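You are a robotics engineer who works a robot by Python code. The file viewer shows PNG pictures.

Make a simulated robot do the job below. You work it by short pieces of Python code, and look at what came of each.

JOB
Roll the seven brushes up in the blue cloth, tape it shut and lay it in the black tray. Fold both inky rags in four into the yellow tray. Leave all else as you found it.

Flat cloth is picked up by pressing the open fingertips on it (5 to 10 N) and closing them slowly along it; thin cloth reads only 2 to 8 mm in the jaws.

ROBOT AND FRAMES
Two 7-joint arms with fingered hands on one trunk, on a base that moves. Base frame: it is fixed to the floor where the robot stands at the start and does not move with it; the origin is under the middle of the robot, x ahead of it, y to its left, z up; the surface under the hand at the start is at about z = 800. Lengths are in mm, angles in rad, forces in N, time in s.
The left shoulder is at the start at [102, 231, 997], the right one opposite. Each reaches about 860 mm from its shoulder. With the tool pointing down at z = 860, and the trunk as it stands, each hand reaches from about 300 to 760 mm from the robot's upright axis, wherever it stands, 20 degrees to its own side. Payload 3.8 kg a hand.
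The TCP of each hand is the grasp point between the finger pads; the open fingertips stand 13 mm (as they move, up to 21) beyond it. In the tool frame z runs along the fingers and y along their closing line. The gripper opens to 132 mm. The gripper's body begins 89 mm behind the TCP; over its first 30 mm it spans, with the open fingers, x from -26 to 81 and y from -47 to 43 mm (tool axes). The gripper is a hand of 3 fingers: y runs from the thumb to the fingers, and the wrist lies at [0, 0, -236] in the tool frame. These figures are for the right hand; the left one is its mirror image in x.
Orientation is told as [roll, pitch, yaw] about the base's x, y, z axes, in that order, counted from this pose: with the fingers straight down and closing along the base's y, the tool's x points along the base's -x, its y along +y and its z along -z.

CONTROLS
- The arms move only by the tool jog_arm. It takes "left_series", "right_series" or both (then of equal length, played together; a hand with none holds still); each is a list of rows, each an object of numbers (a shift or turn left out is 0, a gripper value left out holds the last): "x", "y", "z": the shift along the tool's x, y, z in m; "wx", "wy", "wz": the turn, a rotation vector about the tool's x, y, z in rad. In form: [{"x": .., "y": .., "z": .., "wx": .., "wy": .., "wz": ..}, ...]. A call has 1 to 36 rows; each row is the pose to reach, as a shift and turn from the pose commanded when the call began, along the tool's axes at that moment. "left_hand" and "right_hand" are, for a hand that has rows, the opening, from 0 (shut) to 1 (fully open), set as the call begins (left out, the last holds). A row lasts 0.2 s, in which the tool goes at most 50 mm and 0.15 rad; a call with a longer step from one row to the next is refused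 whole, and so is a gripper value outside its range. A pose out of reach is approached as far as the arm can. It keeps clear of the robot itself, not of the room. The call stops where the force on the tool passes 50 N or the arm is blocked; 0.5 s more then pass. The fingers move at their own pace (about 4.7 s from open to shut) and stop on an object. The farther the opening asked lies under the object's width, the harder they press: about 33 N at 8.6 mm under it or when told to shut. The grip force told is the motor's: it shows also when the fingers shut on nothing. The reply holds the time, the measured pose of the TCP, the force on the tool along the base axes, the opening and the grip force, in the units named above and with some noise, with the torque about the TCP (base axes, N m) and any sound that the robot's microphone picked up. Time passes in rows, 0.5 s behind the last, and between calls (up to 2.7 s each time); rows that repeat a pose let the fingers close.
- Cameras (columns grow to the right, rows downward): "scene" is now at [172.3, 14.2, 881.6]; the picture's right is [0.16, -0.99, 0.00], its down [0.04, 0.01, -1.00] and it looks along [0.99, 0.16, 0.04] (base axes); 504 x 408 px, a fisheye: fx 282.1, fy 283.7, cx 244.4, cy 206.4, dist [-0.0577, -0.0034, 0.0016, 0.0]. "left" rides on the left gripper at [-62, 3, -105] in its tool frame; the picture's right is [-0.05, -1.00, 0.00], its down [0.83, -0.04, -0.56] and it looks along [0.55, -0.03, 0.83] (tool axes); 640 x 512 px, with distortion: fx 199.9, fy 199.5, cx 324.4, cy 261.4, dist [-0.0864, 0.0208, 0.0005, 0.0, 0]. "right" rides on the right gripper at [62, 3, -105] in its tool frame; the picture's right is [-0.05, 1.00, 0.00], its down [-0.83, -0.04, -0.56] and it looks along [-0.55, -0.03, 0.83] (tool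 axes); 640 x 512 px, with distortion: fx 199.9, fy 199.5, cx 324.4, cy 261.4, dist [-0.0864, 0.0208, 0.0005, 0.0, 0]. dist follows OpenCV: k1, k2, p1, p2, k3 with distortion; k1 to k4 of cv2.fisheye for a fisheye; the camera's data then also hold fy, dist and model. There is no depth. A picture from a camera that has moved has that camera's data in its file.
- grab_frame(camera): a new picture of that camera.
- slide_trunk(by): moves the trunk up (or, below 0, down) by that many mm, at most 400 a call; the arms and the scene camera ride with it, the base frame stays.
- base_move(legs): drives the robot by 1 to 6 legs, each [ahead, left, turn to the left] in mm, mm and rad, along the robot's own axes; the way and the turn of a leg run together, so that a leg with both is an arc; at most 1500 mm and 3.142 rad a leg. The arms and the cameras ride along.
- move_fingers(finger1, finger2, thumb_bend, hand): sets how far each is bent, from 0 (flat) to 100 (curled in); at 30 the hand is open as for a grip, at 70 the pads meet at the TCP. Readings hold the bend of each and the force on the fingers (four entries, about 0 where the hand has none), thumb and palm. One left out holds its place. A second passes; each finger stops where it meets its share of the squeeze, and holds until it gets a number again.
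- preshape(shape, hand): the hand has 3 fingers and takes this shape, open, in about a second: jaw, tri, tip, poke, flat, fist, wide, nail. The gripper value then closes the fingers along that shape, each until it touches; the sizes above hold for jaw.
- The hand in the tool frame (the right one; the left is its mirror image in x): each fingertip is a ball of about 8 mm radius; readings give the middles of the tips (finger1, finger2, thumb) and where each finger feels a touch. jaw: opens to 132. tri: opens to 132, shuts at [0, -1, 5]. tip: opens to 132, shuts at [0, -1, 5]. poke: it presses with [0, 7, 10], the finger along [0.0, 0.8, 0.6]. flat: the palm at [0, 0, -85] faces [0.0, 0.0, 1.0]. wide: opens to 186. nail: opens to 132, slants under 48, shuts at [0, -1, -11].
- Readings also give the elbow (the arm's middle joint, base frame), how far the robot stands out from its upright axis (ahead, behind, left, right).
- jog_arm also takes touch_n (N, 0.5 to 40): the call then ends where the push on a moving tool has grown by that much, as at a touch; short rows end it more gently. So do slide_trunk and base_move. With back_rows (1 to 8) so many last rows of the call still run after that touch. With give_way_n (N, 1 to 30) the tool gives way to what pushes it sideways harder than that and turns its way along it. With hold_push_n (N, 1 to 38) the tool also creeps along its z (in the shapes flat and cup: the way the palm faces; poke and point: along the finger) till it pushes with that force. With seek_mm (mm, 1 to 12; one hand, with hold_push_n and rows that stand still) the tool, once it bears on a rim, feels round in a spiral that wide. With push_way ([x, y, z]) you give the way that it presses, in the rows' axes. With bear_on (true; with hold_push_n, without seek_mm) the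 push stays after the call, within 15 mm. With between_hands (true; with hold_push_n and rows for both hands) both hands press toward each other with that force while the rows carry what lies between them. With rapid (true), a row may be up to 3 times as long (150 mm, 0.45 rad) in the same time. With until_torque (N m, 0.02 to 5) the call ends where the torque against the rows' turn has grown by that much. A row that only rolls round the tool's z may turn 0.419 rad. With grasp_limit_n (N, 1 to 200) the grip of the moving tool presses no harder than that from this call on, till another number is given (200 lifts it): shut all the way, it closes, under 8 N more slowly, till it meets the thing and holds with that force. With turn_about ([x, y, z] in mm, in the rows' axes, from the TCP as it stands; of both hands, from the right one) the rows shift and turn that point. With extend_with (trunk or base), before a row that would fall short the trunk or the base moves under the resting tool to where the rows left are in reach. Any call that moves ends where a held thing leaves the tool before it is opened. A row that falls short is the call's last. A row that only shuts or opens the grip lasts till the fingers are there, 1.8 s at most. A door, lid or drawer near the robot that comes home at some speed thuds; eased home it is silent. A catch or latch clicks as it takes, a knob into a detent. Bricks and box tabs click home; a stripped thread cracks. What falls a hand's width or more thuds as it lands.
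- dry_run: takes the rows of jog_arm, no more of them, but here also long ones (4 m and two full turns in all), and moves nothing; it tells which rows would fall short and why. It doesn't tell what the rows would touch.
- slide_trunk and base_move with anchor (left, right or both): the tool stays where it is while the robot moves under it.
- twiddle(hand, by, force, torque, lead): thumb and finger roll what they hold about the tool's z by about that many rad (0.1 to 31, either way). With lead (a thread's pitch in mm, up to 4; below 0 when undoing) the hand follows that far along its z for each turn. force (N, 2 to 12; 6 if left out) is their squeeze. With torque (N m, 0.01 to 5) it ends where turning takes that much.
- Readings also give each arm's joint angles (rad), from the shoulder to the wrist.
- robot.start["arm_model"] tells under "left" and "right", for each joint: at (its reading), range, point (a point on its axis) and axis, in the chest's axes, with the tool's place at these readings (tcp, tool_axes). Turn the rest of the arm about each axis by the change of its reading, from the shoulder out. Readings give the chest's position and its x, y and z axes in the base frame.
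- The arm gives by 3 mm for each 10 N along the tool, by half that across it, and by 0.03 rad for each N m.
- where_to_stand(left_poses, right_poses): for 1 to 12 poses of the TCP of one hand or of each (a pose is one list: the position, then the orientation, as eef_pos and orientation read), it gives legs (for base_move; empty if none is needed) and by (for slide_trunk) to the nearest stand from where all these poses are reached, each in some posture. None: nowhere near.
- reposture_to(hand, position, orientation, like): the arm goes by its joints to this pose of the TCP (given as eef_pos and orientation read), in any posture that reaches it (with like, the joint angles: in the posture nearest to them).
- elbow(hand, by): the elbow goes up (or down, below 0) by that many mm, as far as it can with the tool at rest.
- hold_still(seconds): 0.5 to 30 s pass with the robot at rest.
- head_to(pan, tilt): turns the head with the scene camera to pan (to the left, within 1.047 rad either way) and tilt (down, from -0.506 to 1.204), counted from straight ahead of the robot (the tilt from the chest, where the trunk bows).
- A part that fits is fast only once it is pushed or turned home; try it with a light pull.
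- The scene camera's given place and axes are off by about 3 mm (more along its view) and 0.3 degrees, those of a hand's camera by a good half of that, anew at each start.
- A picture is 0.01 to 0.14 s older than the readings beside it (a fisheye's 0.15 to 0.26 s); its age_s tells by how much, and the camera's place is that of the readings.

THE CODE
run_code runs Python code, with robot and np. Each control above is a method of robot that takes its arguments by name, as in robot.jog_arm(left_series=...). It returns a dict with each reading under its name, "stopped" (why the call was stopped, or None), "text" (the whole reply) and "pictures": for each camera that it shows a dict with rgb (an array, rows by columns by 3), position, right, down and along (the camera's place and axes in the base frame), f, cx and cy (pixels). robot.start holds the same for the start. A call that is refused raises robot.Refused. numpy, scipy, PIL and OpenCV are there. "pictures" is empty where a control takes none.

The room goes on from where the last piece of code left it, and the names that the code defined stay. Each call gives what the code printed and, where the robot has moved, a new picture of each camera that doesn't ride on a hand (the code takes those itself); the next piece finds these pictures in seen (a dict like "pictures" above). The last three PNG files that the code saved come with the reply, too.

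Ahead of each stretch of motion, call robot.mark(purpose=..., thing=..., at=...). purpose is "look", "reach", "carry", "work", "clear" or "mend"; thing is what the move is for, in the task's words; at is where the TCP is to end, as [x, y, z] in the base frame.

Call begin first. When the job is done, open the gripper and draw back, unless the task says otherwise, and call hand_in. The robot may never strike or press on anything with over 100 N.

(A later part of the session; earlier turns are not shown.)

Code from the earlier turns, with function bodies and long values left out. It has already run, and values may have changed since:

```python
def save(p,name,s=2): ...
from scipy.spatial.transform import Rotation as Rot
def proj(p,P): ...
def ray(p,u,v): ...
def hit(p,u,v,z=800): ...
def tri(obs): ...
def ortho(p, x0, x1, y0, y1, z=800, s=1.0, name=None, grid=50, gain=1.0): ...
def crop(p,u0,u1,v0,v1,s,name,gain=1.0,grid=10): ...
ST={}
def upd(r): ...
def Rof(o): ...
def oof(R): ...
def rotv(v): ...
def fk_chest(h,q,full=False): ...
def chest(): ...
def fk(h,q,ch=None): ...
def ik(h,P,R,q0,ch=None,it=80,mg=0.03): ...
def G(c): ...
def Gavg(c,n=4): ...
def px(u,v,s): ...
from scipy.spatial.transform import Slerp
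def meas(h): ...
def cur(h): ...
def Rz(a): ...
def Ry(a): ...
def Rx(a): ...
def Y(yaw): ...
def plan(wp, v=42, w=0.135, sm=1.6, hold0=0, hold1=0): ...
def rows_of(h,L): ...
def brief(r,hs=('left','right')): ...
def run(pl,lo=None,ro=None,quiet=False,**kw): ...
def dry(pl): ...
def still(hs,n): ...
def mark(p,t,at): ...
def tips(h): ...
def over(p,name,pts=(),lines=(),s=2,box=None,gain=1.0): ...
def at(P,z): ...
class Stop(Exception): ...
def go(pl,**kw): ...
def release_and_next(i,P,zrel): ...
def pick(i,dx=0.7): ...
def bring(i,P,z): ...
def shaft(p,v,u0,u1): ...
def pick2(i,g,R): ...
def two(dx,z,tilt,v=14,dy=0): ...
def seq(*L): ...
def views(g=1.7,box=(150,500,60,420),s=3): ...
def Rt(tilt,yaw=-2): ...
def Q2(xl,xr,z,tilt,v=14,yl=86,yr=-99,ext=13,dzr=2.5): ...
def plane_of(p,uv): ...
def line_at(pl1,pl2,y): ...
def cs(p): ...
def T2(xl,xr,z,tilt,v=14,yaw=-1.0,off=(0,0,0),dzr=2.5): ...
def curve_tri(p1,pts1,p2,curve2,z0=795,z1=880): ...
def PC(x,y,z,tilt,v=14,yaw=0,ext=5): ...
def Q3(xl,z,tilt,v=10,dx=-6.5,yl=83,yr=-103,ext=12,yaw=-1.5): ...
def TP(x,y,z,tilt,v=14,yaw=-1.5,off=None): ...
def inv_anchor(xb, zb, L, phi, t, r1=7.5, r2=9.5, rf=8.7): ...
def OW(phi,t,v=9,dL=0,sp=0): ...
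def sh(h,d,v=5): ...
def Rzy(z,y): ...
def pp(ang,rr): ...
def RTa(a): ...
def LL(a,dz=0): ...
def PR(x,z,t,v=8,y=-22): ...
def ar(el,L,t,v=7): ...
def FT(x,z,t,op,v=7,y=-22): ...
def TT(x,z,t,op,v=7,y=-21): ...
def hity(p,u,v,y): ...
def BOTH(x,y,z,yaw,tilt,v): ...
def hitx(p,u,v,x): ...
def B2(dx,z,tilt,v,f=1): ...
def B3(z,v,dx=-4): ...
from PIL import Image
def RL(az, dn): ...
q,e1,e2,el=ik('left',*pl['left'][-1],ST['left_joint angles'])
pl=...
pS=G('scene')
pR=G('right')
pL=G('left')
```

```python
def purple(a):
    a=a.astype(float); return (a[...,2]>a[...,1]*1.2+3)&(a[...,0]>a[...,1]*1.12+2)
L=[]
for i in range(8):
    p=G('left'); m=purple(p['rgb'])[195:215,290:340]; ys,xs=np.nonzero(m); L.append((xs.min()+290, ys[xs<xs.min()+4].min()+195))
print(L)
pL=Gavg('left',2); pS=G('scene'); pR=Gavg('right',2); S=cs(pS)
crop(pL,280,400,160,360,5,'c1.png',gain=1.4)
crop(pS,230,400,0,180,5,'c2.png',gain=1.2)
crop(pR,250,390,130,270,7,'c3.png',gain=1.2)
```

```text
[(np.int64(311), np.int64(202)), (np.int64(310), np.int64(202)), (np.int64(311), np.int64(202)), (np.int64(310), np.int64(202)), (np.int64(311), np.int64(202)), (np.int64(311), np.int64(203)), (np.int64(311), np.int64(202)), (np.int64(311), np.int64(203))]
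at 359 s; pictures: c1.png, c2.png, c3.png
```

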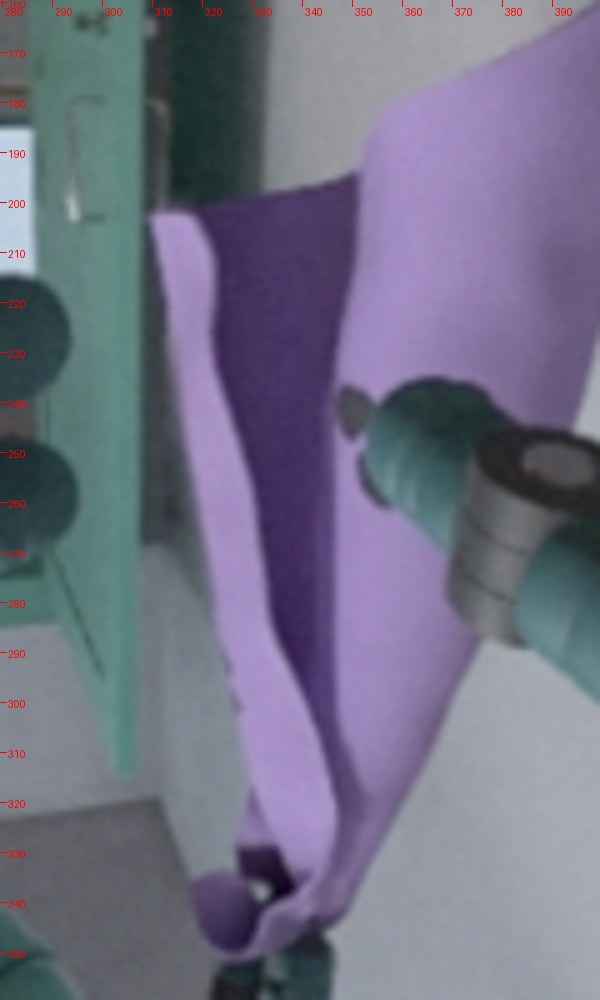

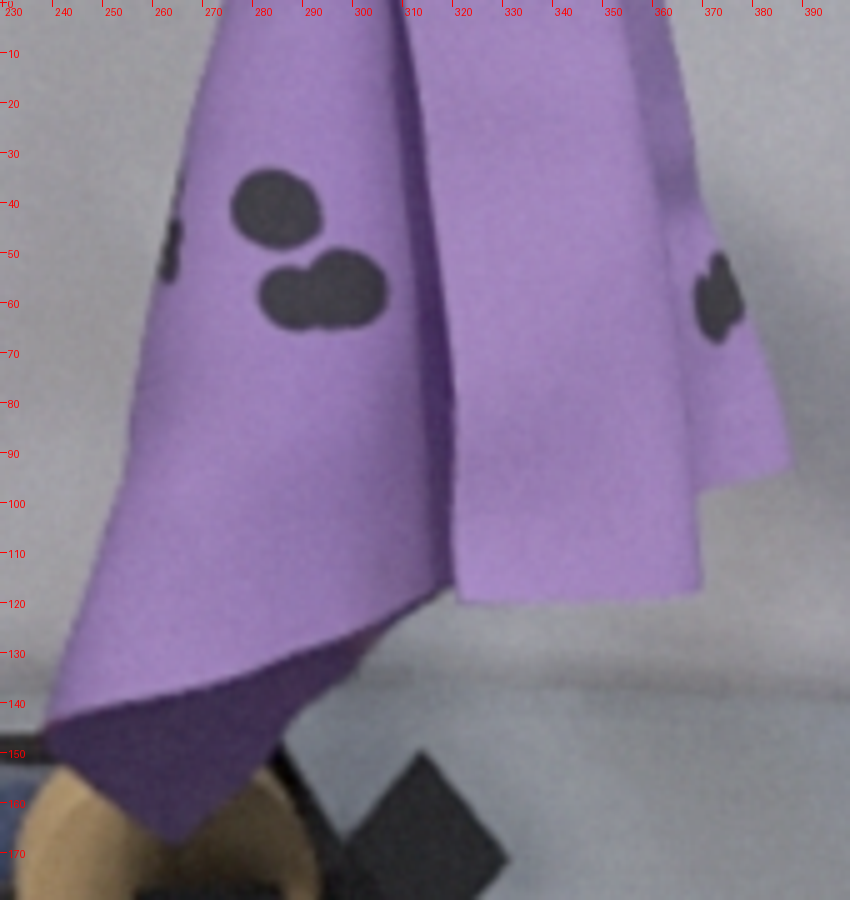

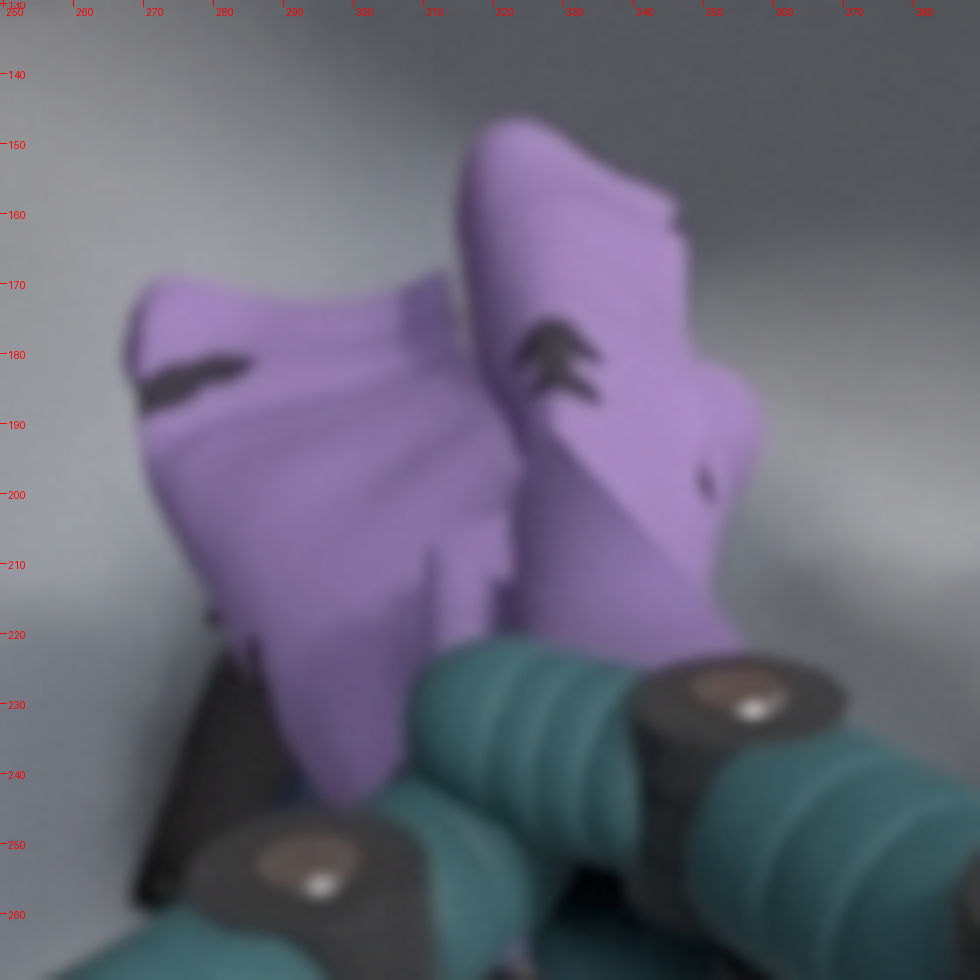

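```python
print('B L+S',tri([(pL,317.5,202),(S,321,120)]))
print('B L+R',tri([(pL,317.5,202),(pR,346,158)]))
print('B S+R',tri([(S,321,120),(pR,346,158)]))
print('fold',tri([(pL,310,202),(S,369.5,118)]),tri([(S,369.5,118),(pR,317,150)]))
print('edge 20 up',tri([(pL,322.5,216),(S,320,100)]))
print('wing fold',tri([(pL,357,181),(S,290,130)]),tri([(S,238.5,144),(pL,408,157)]))
print('blot',tri([(pL,350,242),(S,284,41)]),tri([(pL,350,242),(S,263,50)]),tri([(pL,350,242),(S,295,57)]))
print('C',tri([(pL,423,118),(S,264,168)]))
# finger check of the scene cam against the left hand
T=tips('left'); print(T, proj(S,T))
over(S,'s.png',pts=list(T),box=(130,260,60,190),s=6)
```

```text
B L+S (array([567.31957826, -98.06039397, 985.79308563]), array([0.2, 0.2]))
B L+R (array([570.20878199, -94.55788072, 985.64610685]), array([3.6, 3.6]))
B S+R (array([572.24423432, -96.71350514, 985.37333605]), array([3.3, 3.3]))
fold (array([ 565.84616476, -139.79334825,  989.73405731]), array([0.1, 0.1])) (array([ 577.68877426, -143.27526817,  987.1528435 ]), array([3.9, 3.9]))
edge 20 up (array([ 573.35304434,  -98.38934882, 1000.1432995 ]), array([0.3, 0.3]))
wing fold (array([606.10127489, -87.91895857, 963.31760603]), array([1.2, 1.2])) (array([633.87345862, -46.79697128, 941.38372661]), array([1., 1.]))
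blot (array([ 603.71188077,  -81.50557646, 1034.30256203]), array([8.4, 8.4])) (array([ 596.3200191 ,  -62.83937162, 1027.41807914]), array([7.1, 7.1])) (array([ 604.83178787,  -88.64706567, 1028.43781893]), array([0.7, 0.7]))
C (array([665.2811542 , -79.72205511, 898.67163825]), array([0., 0.]))
[[ 527.85534416   -4.12793701  991.13253071]
 [ 528.12395003   -7.83859365 1015.39399971]
 [ 580.32904644    7.2467993  1003.6603375 ]] [[185.34826147 137.83587959]
 [189.30054274  93.02622673]
 [171.01178147  97.30571112]]
at 359 s; pictures: s.png
```

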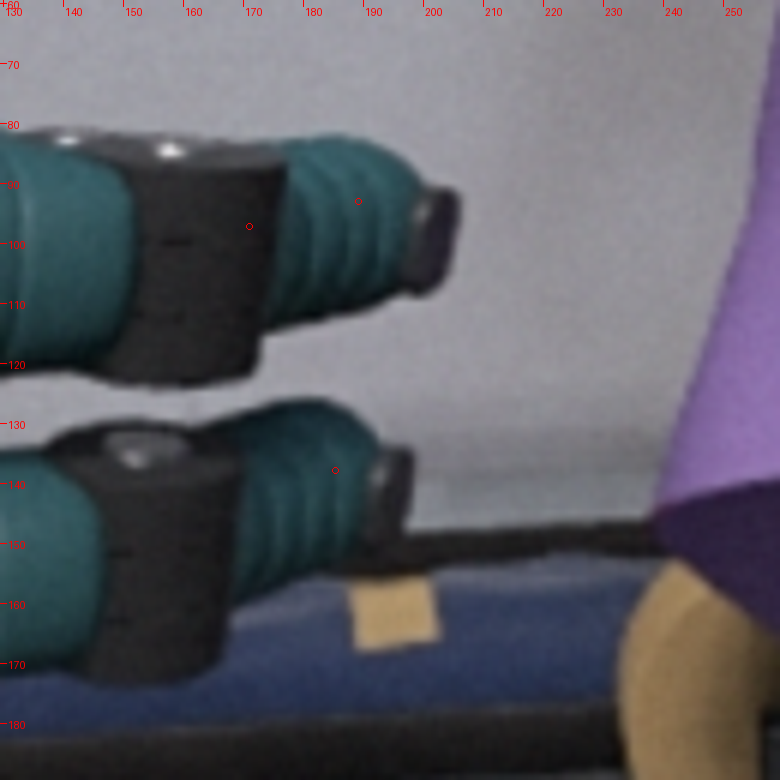

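```python
R=RL(-70,12); c=np.array([570,-116,1004.]); P=c-5*R[:,2]
pl=plan({'left':[(P+np.array([-7,45,2]),R,24),(P,R,10)]},sm=2)
mark('reach','purple inky rag',P)
r=go(pl,lo=24)
pL=Gavg('left',2); pS=G('scene'); pR=Gavg('right',2); S=cs(pS)
crop(pL,240,420,150,330,5,'c1.png',gain=1.4)
crop(pS,230,400,0,180,5,'c2.png',gain=1.2)
crop(pR,250,390,120,260,7,'c3.png',gain=1.2)
```

```text
t 361.3 stopped: None
  left [568.3, -111.8, 1003.9] [ -0.3  78.  109.7] F [-1.4, 1.4, 1.6] w 23.6 grip 0.1 tips [[-12.0, 19.8, 5.9], [12.1, 20.1, 5.1], [1.1, -20.8, 3.8]] q [1.438, 0.864, -1.593, 2.239, -0.426, -0.501, 0.199]
  >> left joints allow a turn about the tool's z of: [4.363, -5.061]
at 362 s; pictures: scene, c1.png, c2.png, c3.png
```

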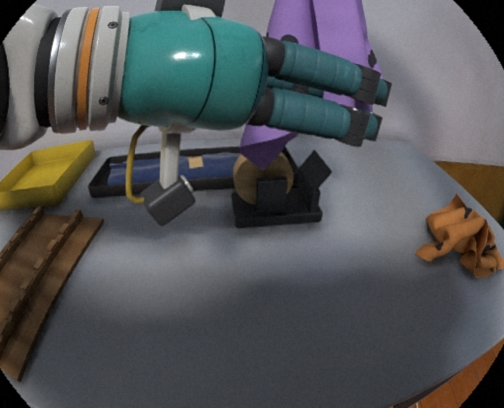

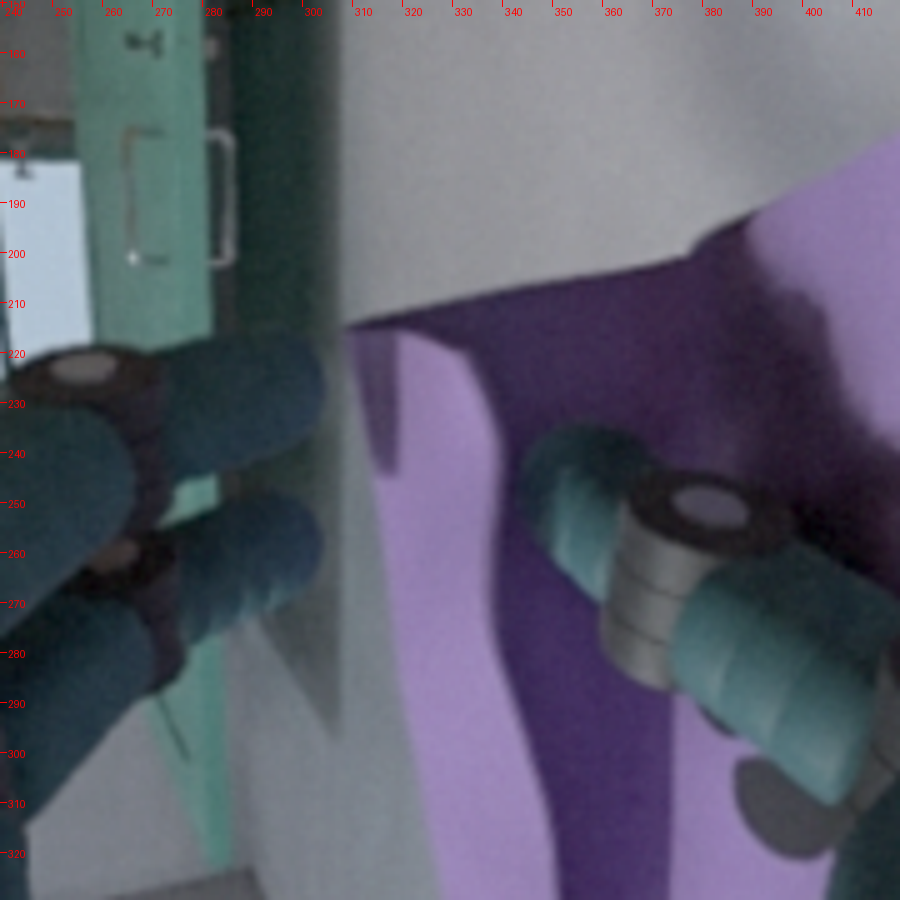

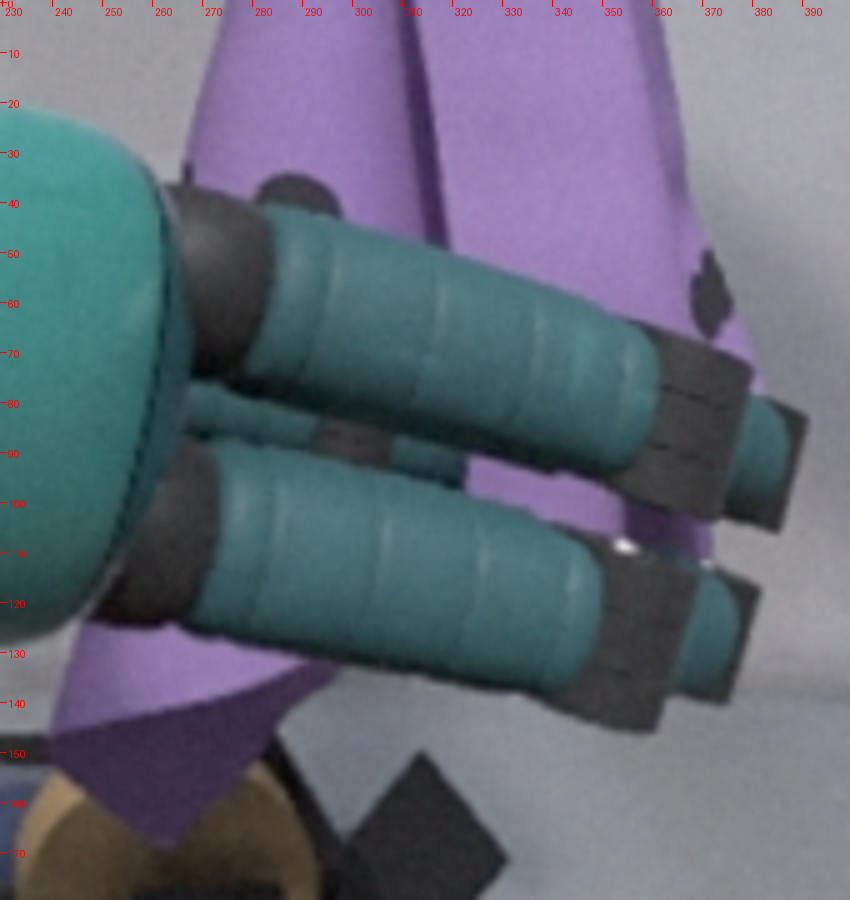

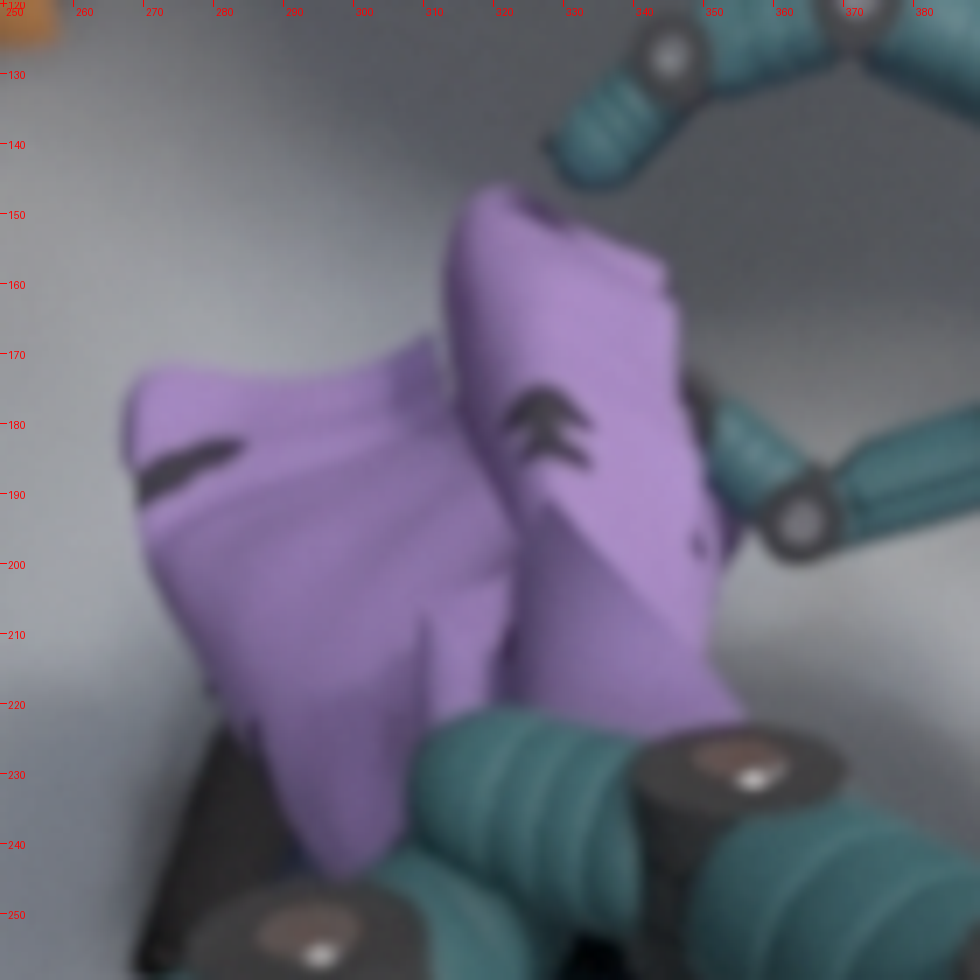

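```python
r=run(still(['left'],1),lo=0,grasp_limit_n=13)
pL=Gavg('left',2); pR=Gavg('right',2)
crop(pL,240,420,150,330,5,'c1.png',gain=1.4)
crop(pR,250,390,120,260,7,'c3.png',gain=1.2)
```

```text
t 363.5 stopped: None
  left [568.5, -111.8, 1004.1] [ -0.3  78.  109.7] F [-1.4, 1.3, 1.9] w 0.0 grip 12.9 tips [[-12.4, 5.6, 6.1], [12.4, 3.3, 5.4], [0.2, -6.8, 4.2]] q [1.438, 0.864, -1.593, 2.239, -0.426, -0.501, 0.199]
  >> left_mean force: [-1.32, 1.32, 1.71]
  >> right_mean force: [-0.07, -0.02, -0.21]
  >> left joints allow a turn about the tool's z of: [4.363, -5.061]
at 364 s; pictures: scene, c1.png, c3.png
```

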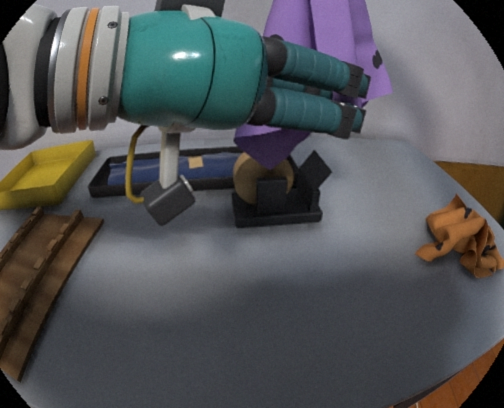

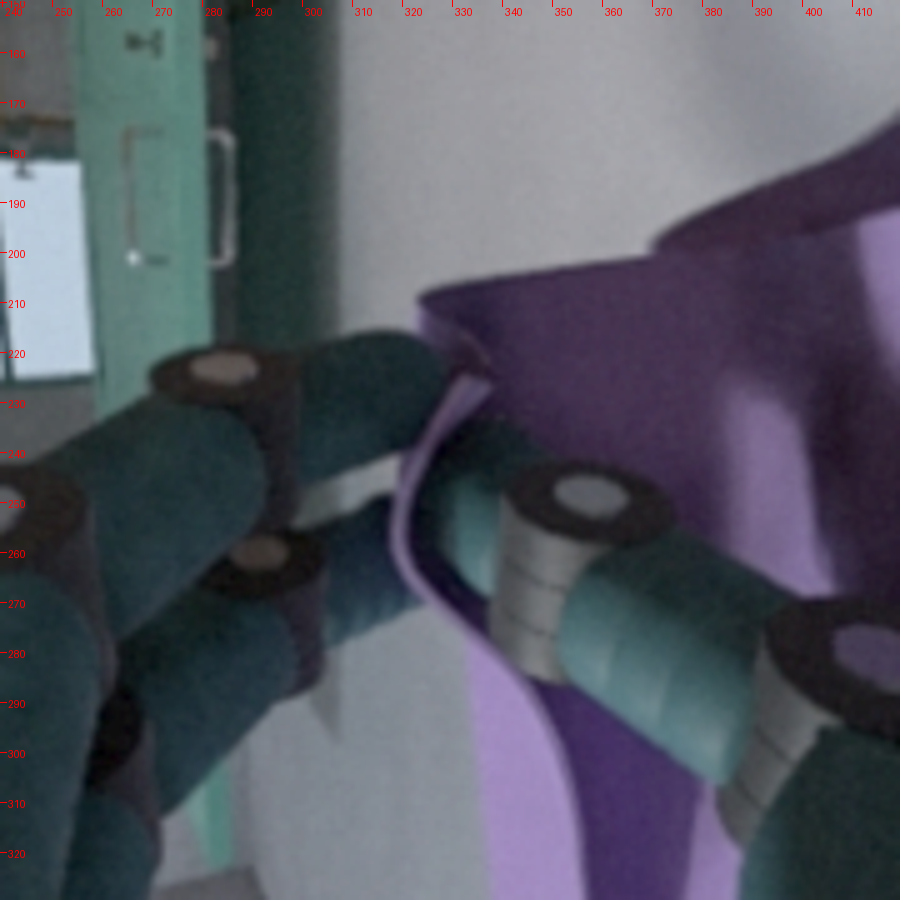

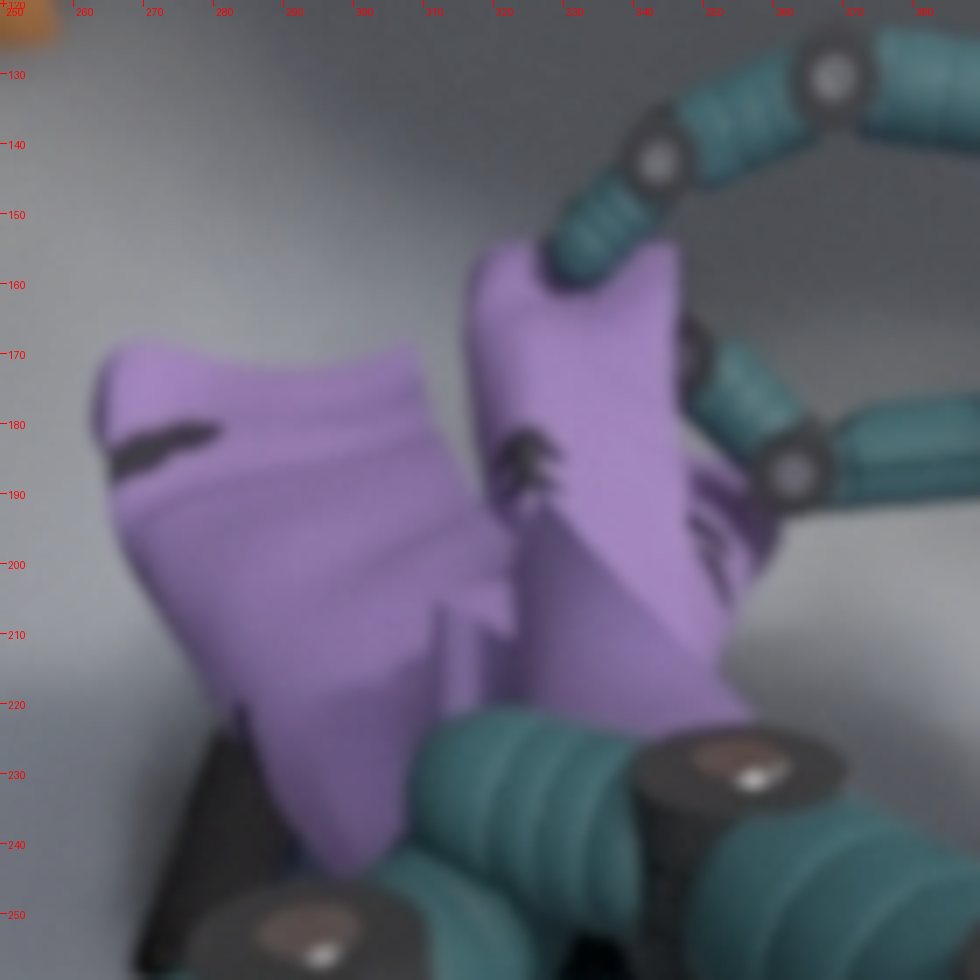

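```python
def pinchR(P,R): return np.array(P)+R@np.array([-5,0,8.])
def pinchL(P,R): return np.array(P)+R@np.array([0,0,5.])
a0=pinchR(*cur('right')); b0=pinchL(*cur('left')); print(a0,b0,np.linalg.norm(a0-b0))
m0=(a0+b0)/2; m1=np.array([545,-25,1085.])
u0=(b0-a0)/np.linalg.norm(b0-a0); u1=np.array([0,1.,0])
RL0=cur('left')[1]; RL1=RL(-90,96); slL=Slerp([0,1],Rot.from_matrix([RL0,RL1]))
wr=[];wl=[]
for t in (0.2,0.4,0.6,0.8,1.0):
    u=np.sin((1-t)*np.pi/2)*u0+np.sin(t*np.pi/2)*u1; u/=np.linalg.norm(u)
    d=np.interp(t,[0,.3,.8,1],[217,200,196,200]); m=m0+(m1-m0)*np.array([min(1,1.6*t),t,t*t])
    Rr=Y(25+20*t); Rl=slL(t).as_matrix()
    wr.append((m-u*d/2-Rr@np.array([-5,0,8.]),Rr)); wl.append((m+u*d/2-Rl@np.array([0,0,5.]),Rl))
pl=plan({'right':wr,'left':wl},v=26,w=0.12,sm=4)
print(np.array([np.linalg.norm(pinchR(*a)-pinchL(*b)) for a,b in zip(pl['right'],pl['left'])]).round())
r=dry(pl)
```

```text
[ 616.53153894 -112.88690869 1217.        ] [ 570. -116. 1004.] 218.0455811365431
[217. 214. 210. 205. 201. 198. 196. 195. 194. 193. 193. 193. 194. 196.
 198. 199. 200.]
dry 17 rows: every row is in reach
left fingertips at the last pose, as now bent (base frame): [[540.0, 87.0, 1085.0], [543.0, 63.0, 1082.0], [552.0, 75.0, 1085.0]]
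right fingertips at the last pose, as now bent (base frame): [[534.0, -138.0, 1090.0], [545.0, -115.0, 1087.0], [544.0, -132.0, 1089.0]]
at 364 s; pictures: scene
```

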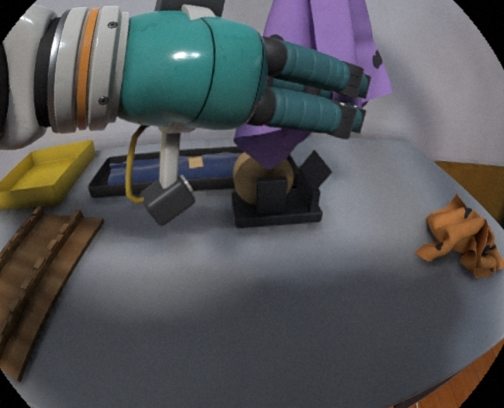

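```python
mark('work','purple inky rag',pl['left'][-1][0])
r=go(pl)
pS=G('scene'); pR=G('right'); pL=G('left')
Image.fromarray(pL['rgb']).resize((960,768)).save('l.png')
Image.fromarray(pS['rgb']).resize((1008,816)).save('s.png')
Image.fromarray(pR['rgb']).resize((960,768)).save('r.png')
```

```text
t 367.9 stopped: None
  right [541.2, -128.3, 1092.8] [ 0.1  0.1 44.9] F [-0.1, 0.2, 0.1] w 0.0 grip 14.1 tips [[12.1, -0.2, 3.6], [-11.9, 6.8, 6.0], [0.1, -4.2, 4.5]] q [2.136, 1.155, -1.531, 2.1, 2.056, -1.443, -1.025]
  left [545.4, 74.5, 1089.5] [-0.1 -6.  90.1] F [-0.6, -0.2, -0.5] w 0.0 grip 13.0 tips [[-12.4, 5.6, 6.1], [11.8, 2.8, 6.2], [0.1, -5.0, 3.8]] q [2.878, 0.592, -2.456, 1.957, -0.403, 0.939, 0.834]
  >> left joints allow a turn about the tool's z of: [4.538, -2.269]
  >> right joints allow a turn about the tool's z of: [4.538, -2.094]
at 368 s; pictures: scene, l.png, s.png, r.png
```

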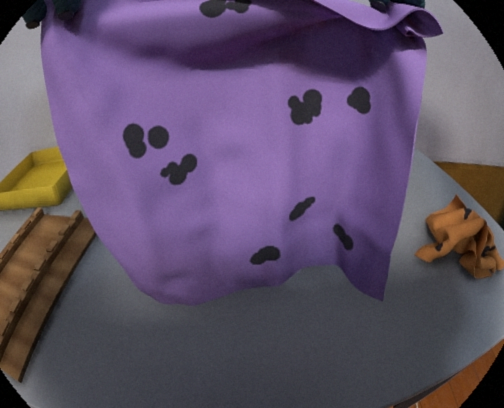

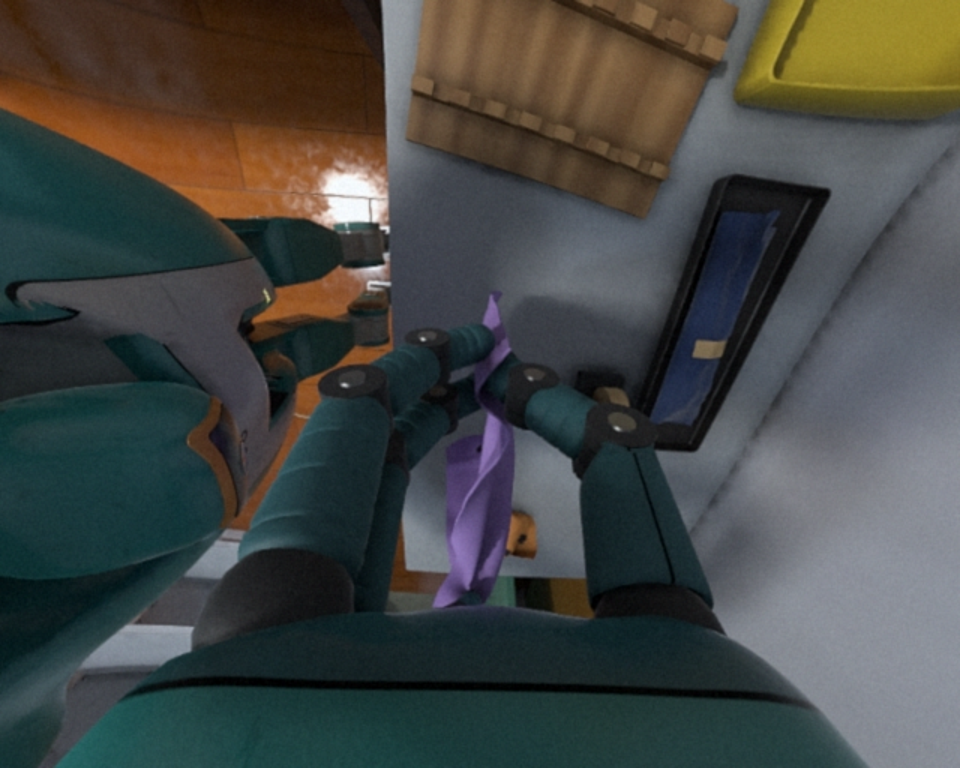

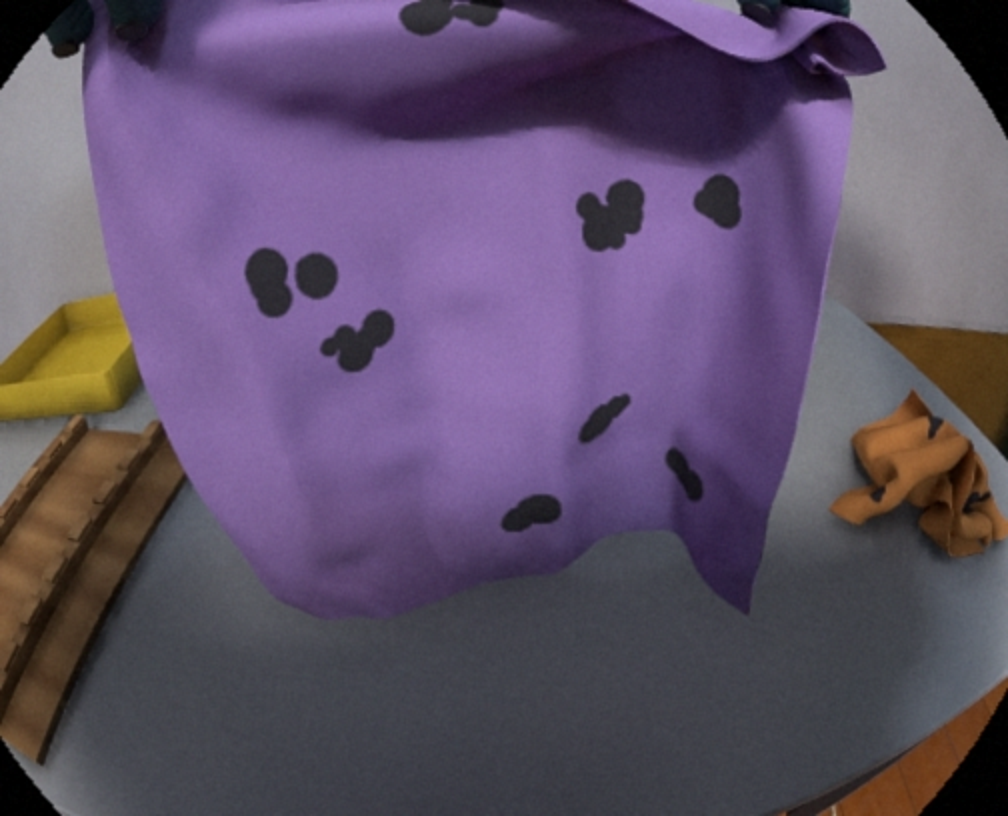

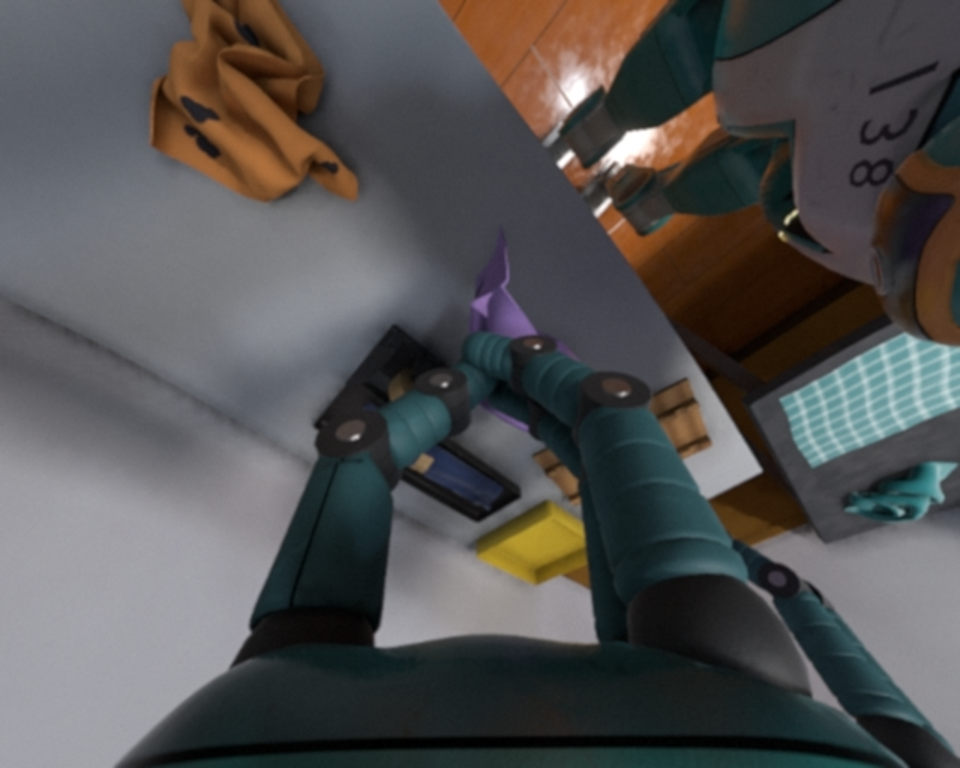

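```python
pS=Gavg('scene',2); pR=Gavg('right',2); pL=Gavg('left',2); S=cs(pS)
crop(pS,20,460,0,330,3,'c2.png',gain=1.3,grid=20)
crop(pL,280,380,170,420,4,'c1.png',gain=1.4)
crop(pR,280,400,130,300,6,'c3.png',gain=1.4)
for uv in [(42,40),(60,150),(100,240),(150,297),(190,305),(280,285),(335,265),(383,300),(420,100),(426,45)]:
    print(uv,hitx(S,*uv,545).round())
```

```text
(42, 40) [ 545.   84. 1067.]
(60, 150) [545.  83. 991.]
(100, 240) [545.  73. 914.]
(150, 297) [545.  49. 843.]
(190, 305) [545.  13. 827.]
(280, 285) [545. -72. 843.]
(335, 265) [ 545. -124.  858.]
(383, 300) [ 545. -219.  769.]
(420, 100) [ 545. -173. 1016.]
(426, 45) [ 545. -173. 1062.]
at 370 s; pictures: c2.png, c1.png, c3.png
```

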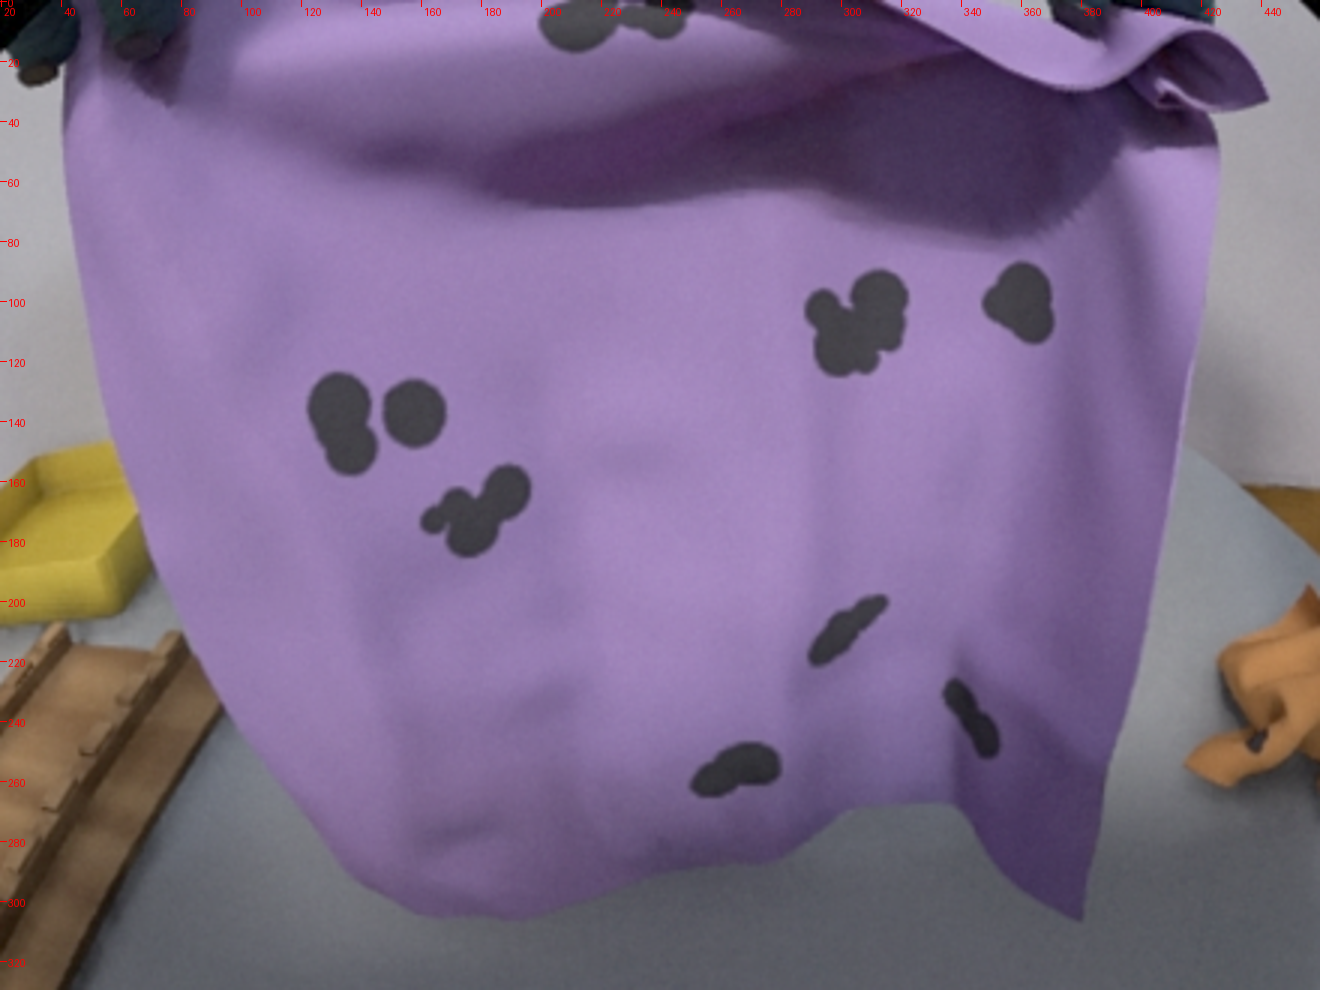

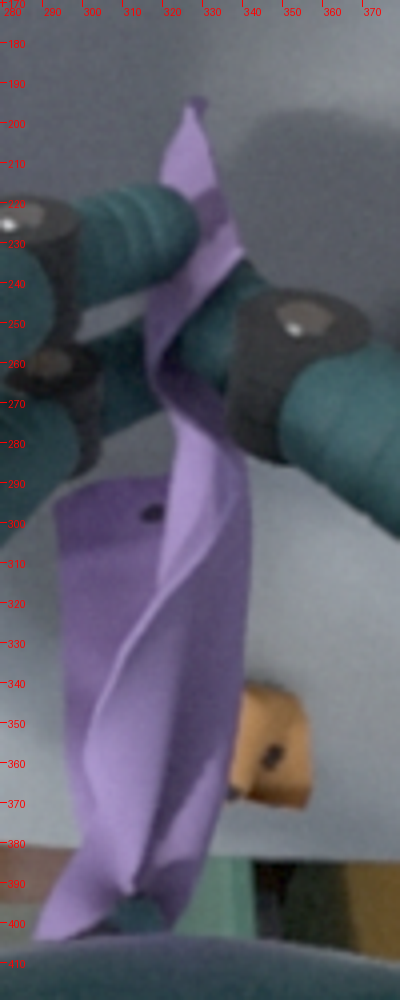

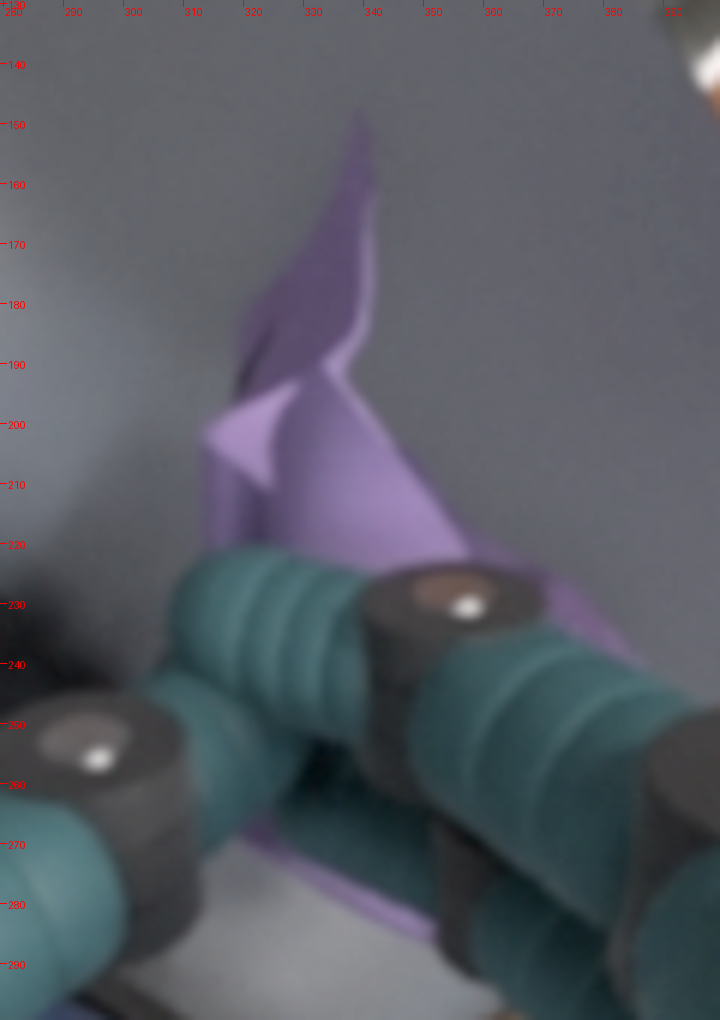

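```python
for uv in [(134,289),(120,268),(160,305),(190,305)]: print(uv,tri([(S,*uv),(pL,329,194)]))
print('D',tri([(S,380,306),(pR,339.5,147)]),tri([(S,380,306),(pL,293.5,294)]))
print('Atip',tri([(S,443,33),(pR,334,190)]),tri([(S,443,33),(pL,288,404)]))
over(pL,'l.png',lines=[((545,90,1085),(545,90,845)),((545,90,845),(545,-170,845)),((560,60,845),(560,60,846))],box=(260,400,160,330),s=6,gain=1.3)
over(S,'s.png',lines=[((545,90,1085),(545,90,845)),((545,90,845),(545,-170,845)),((545,-170,1085),(545,-170,845))],s=2,gain=1.3)
```

```text
(134, 289) (array([556.69175594,  67.76172884, 840.58747607]), array([1.3, 1.3]))
(120, 268) (array([555.57708496,  72.46178617, 871.43981319]), array([1.4, 1.4]))
(160, 305) (array([561.44021276,  55.90272785, 801.31281782]), array([7.8, 7.8]))
(190, 305) (array([566.55797377,  38.88452276, 782.93906051]), array([22.3, 22.3]))
D (array([ 490.3362278 , -142.52502696,  860.85239584]), array([4., 4.])) (array([ 491.80487071, -148.25502911,  849.24875541]), array([3.9, 3.9]))
Atip (array([ 510.89879252, -147.72482674, 1071.34925004]), array([4.8, 4.8])) (array([ 510.80578678, -153.37620158, 1069.64236226]), array([1.4, 1.4]))
at 370 s; pictures: l.png, s.png
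```

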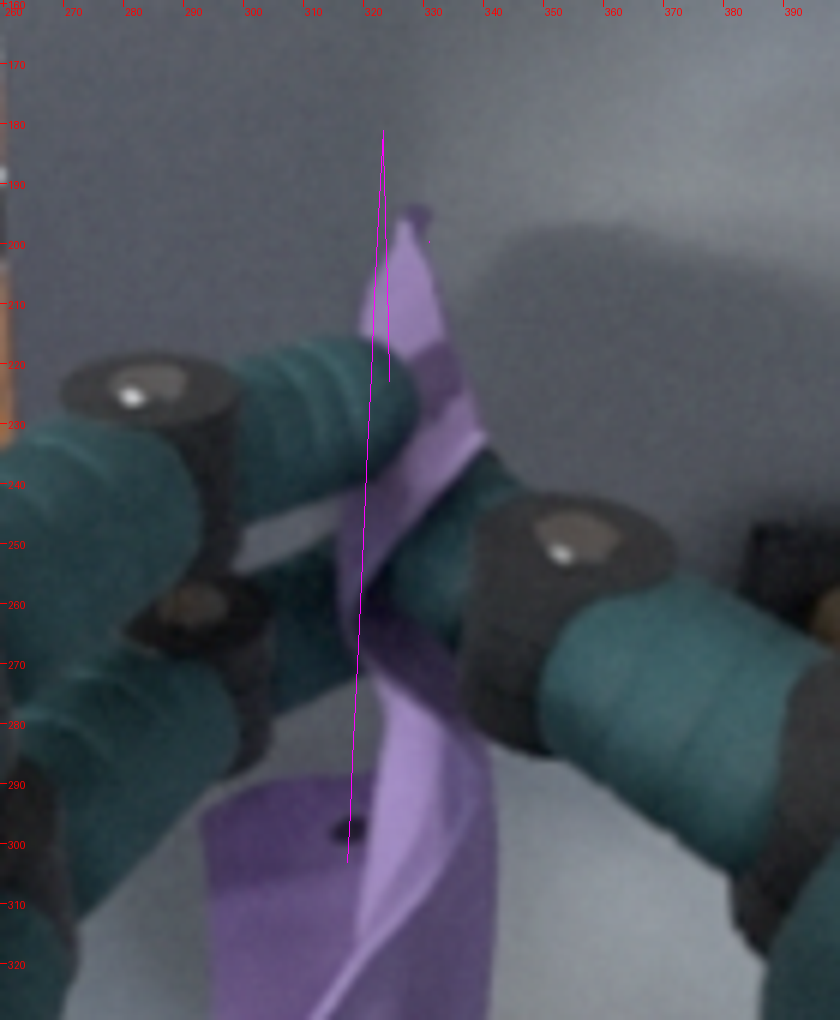

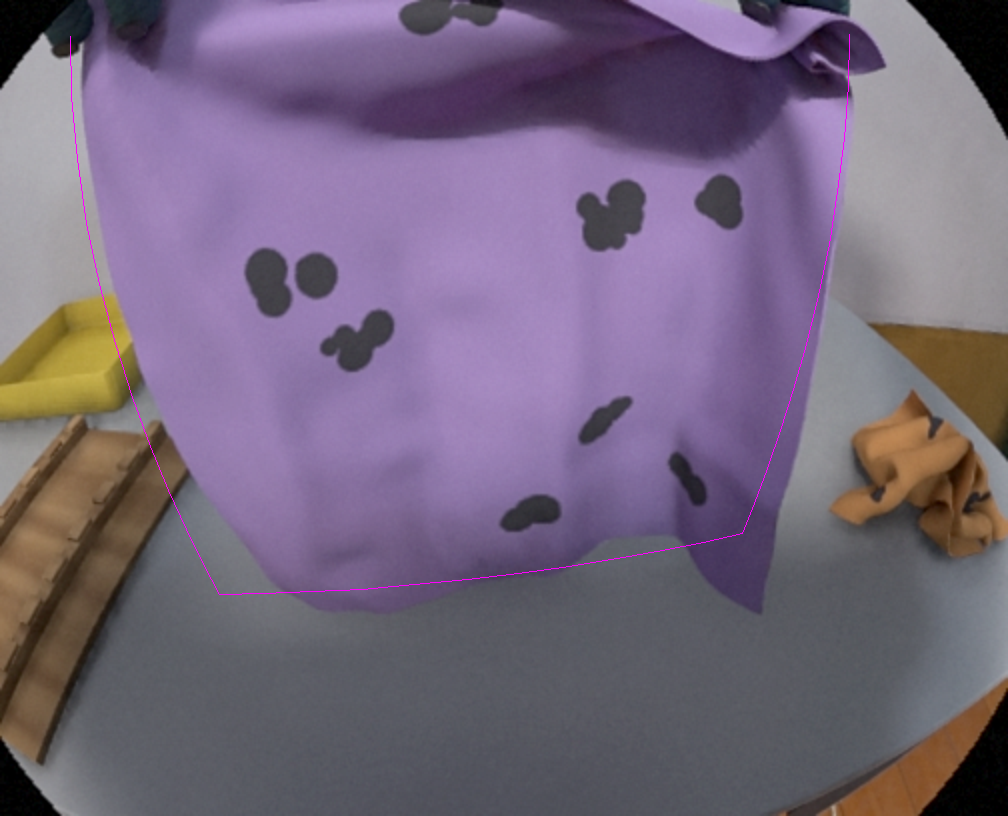

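```python
Rr=Y(45); Rl=RL(-90,95)
def two(x,z,yc=-25,d=204,v=22,Rr=Rr,Rl=Rl,dxr=0):
    return {'right':(np.array([x+dxr,yc-d/2,z+2])-Rr@np.array([-5,0,8.]),Rr,v),'left':(np.array([x,yc+d/2,z])-Rl@np.array([0,0,5.]),Rl,v)}
pl=plan(seq(two(492,1064,v=14),two(505,1040,v=14),two(550,1003,v=18),two(605,955,v=20),two(648,918,v=20)),sm=2.5)
r=dry(pl)
```

```text
dry 19 rows: every row is in reach
left fingertips at the last pose, as now bent (base frame): [[643.0, 89.0, 917.0], [646.0, 65.0, 915.0], [653.0, 77.0, 918.0]]
right fingertips at the last pose, as now bent (base frame): [[637.0, -140.0, 925.0], [648.0, -117.0, 922.0], [647.0, -133.0, 924.0]]
at 370 s; pictures: scene
```

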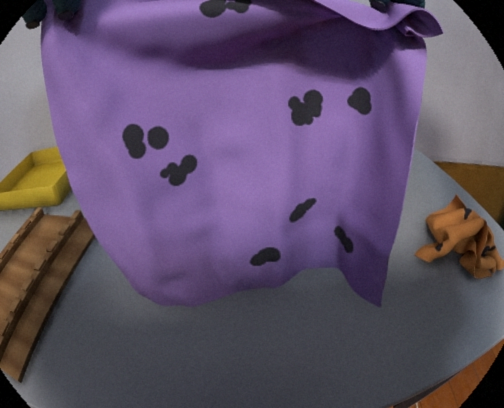

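```python
mark('work','purple inky rag',pl['left'][-1][0])
r=go(pl)
pS=Gavg('scene',2); pR=G('right'); pL=Gavg('left',2); S=cs(pS)
ortho(S,420,720,-240,140,z=801,s=3,name='o1.png',gain=1.4)
Image.fromarray(pL['rgb']).resize((960,768)).save('l.png')
Image.fromarray(pS['rgb']).resize((1008,816)).save('s.png')
```

```text
t 374.1 stopped: None
  left [647.6, 76.6, 922.3] [ 0.3 -4.9 90.1] F [-0.7, -0.7, -0.2] w 0.0 grip 13.1 tips [[-12.4, 5.6, 6.1], [11.8, 2.8, 6.2], [0.1, -5.0, 3.8]] q [2.232, 0.567, -2.243, 1.649, -0.932, 0.888, 1.058]
  right [644.2, -130.8, 927.4] [ 0.1  0.  45. ] F [0.1, 0.6, -0.2] w 0.0 grip 13.8 tips [[12.1, -0.2, 3.6], [-11.9, 6.8, 6.0], [0.1, -4.2, 4.5]] q [1.817, 0.937, -1.688, 1.785, 1.747, -1.22, -1.194]
  >> left joints allow a turn about the tool's z of: [4.189, -2.269]
  >> right joints allow a turn about the tool's z of: [4.538, -1.745]
at 374 s; pictures: scene, o1.png, l.png, s.png
```

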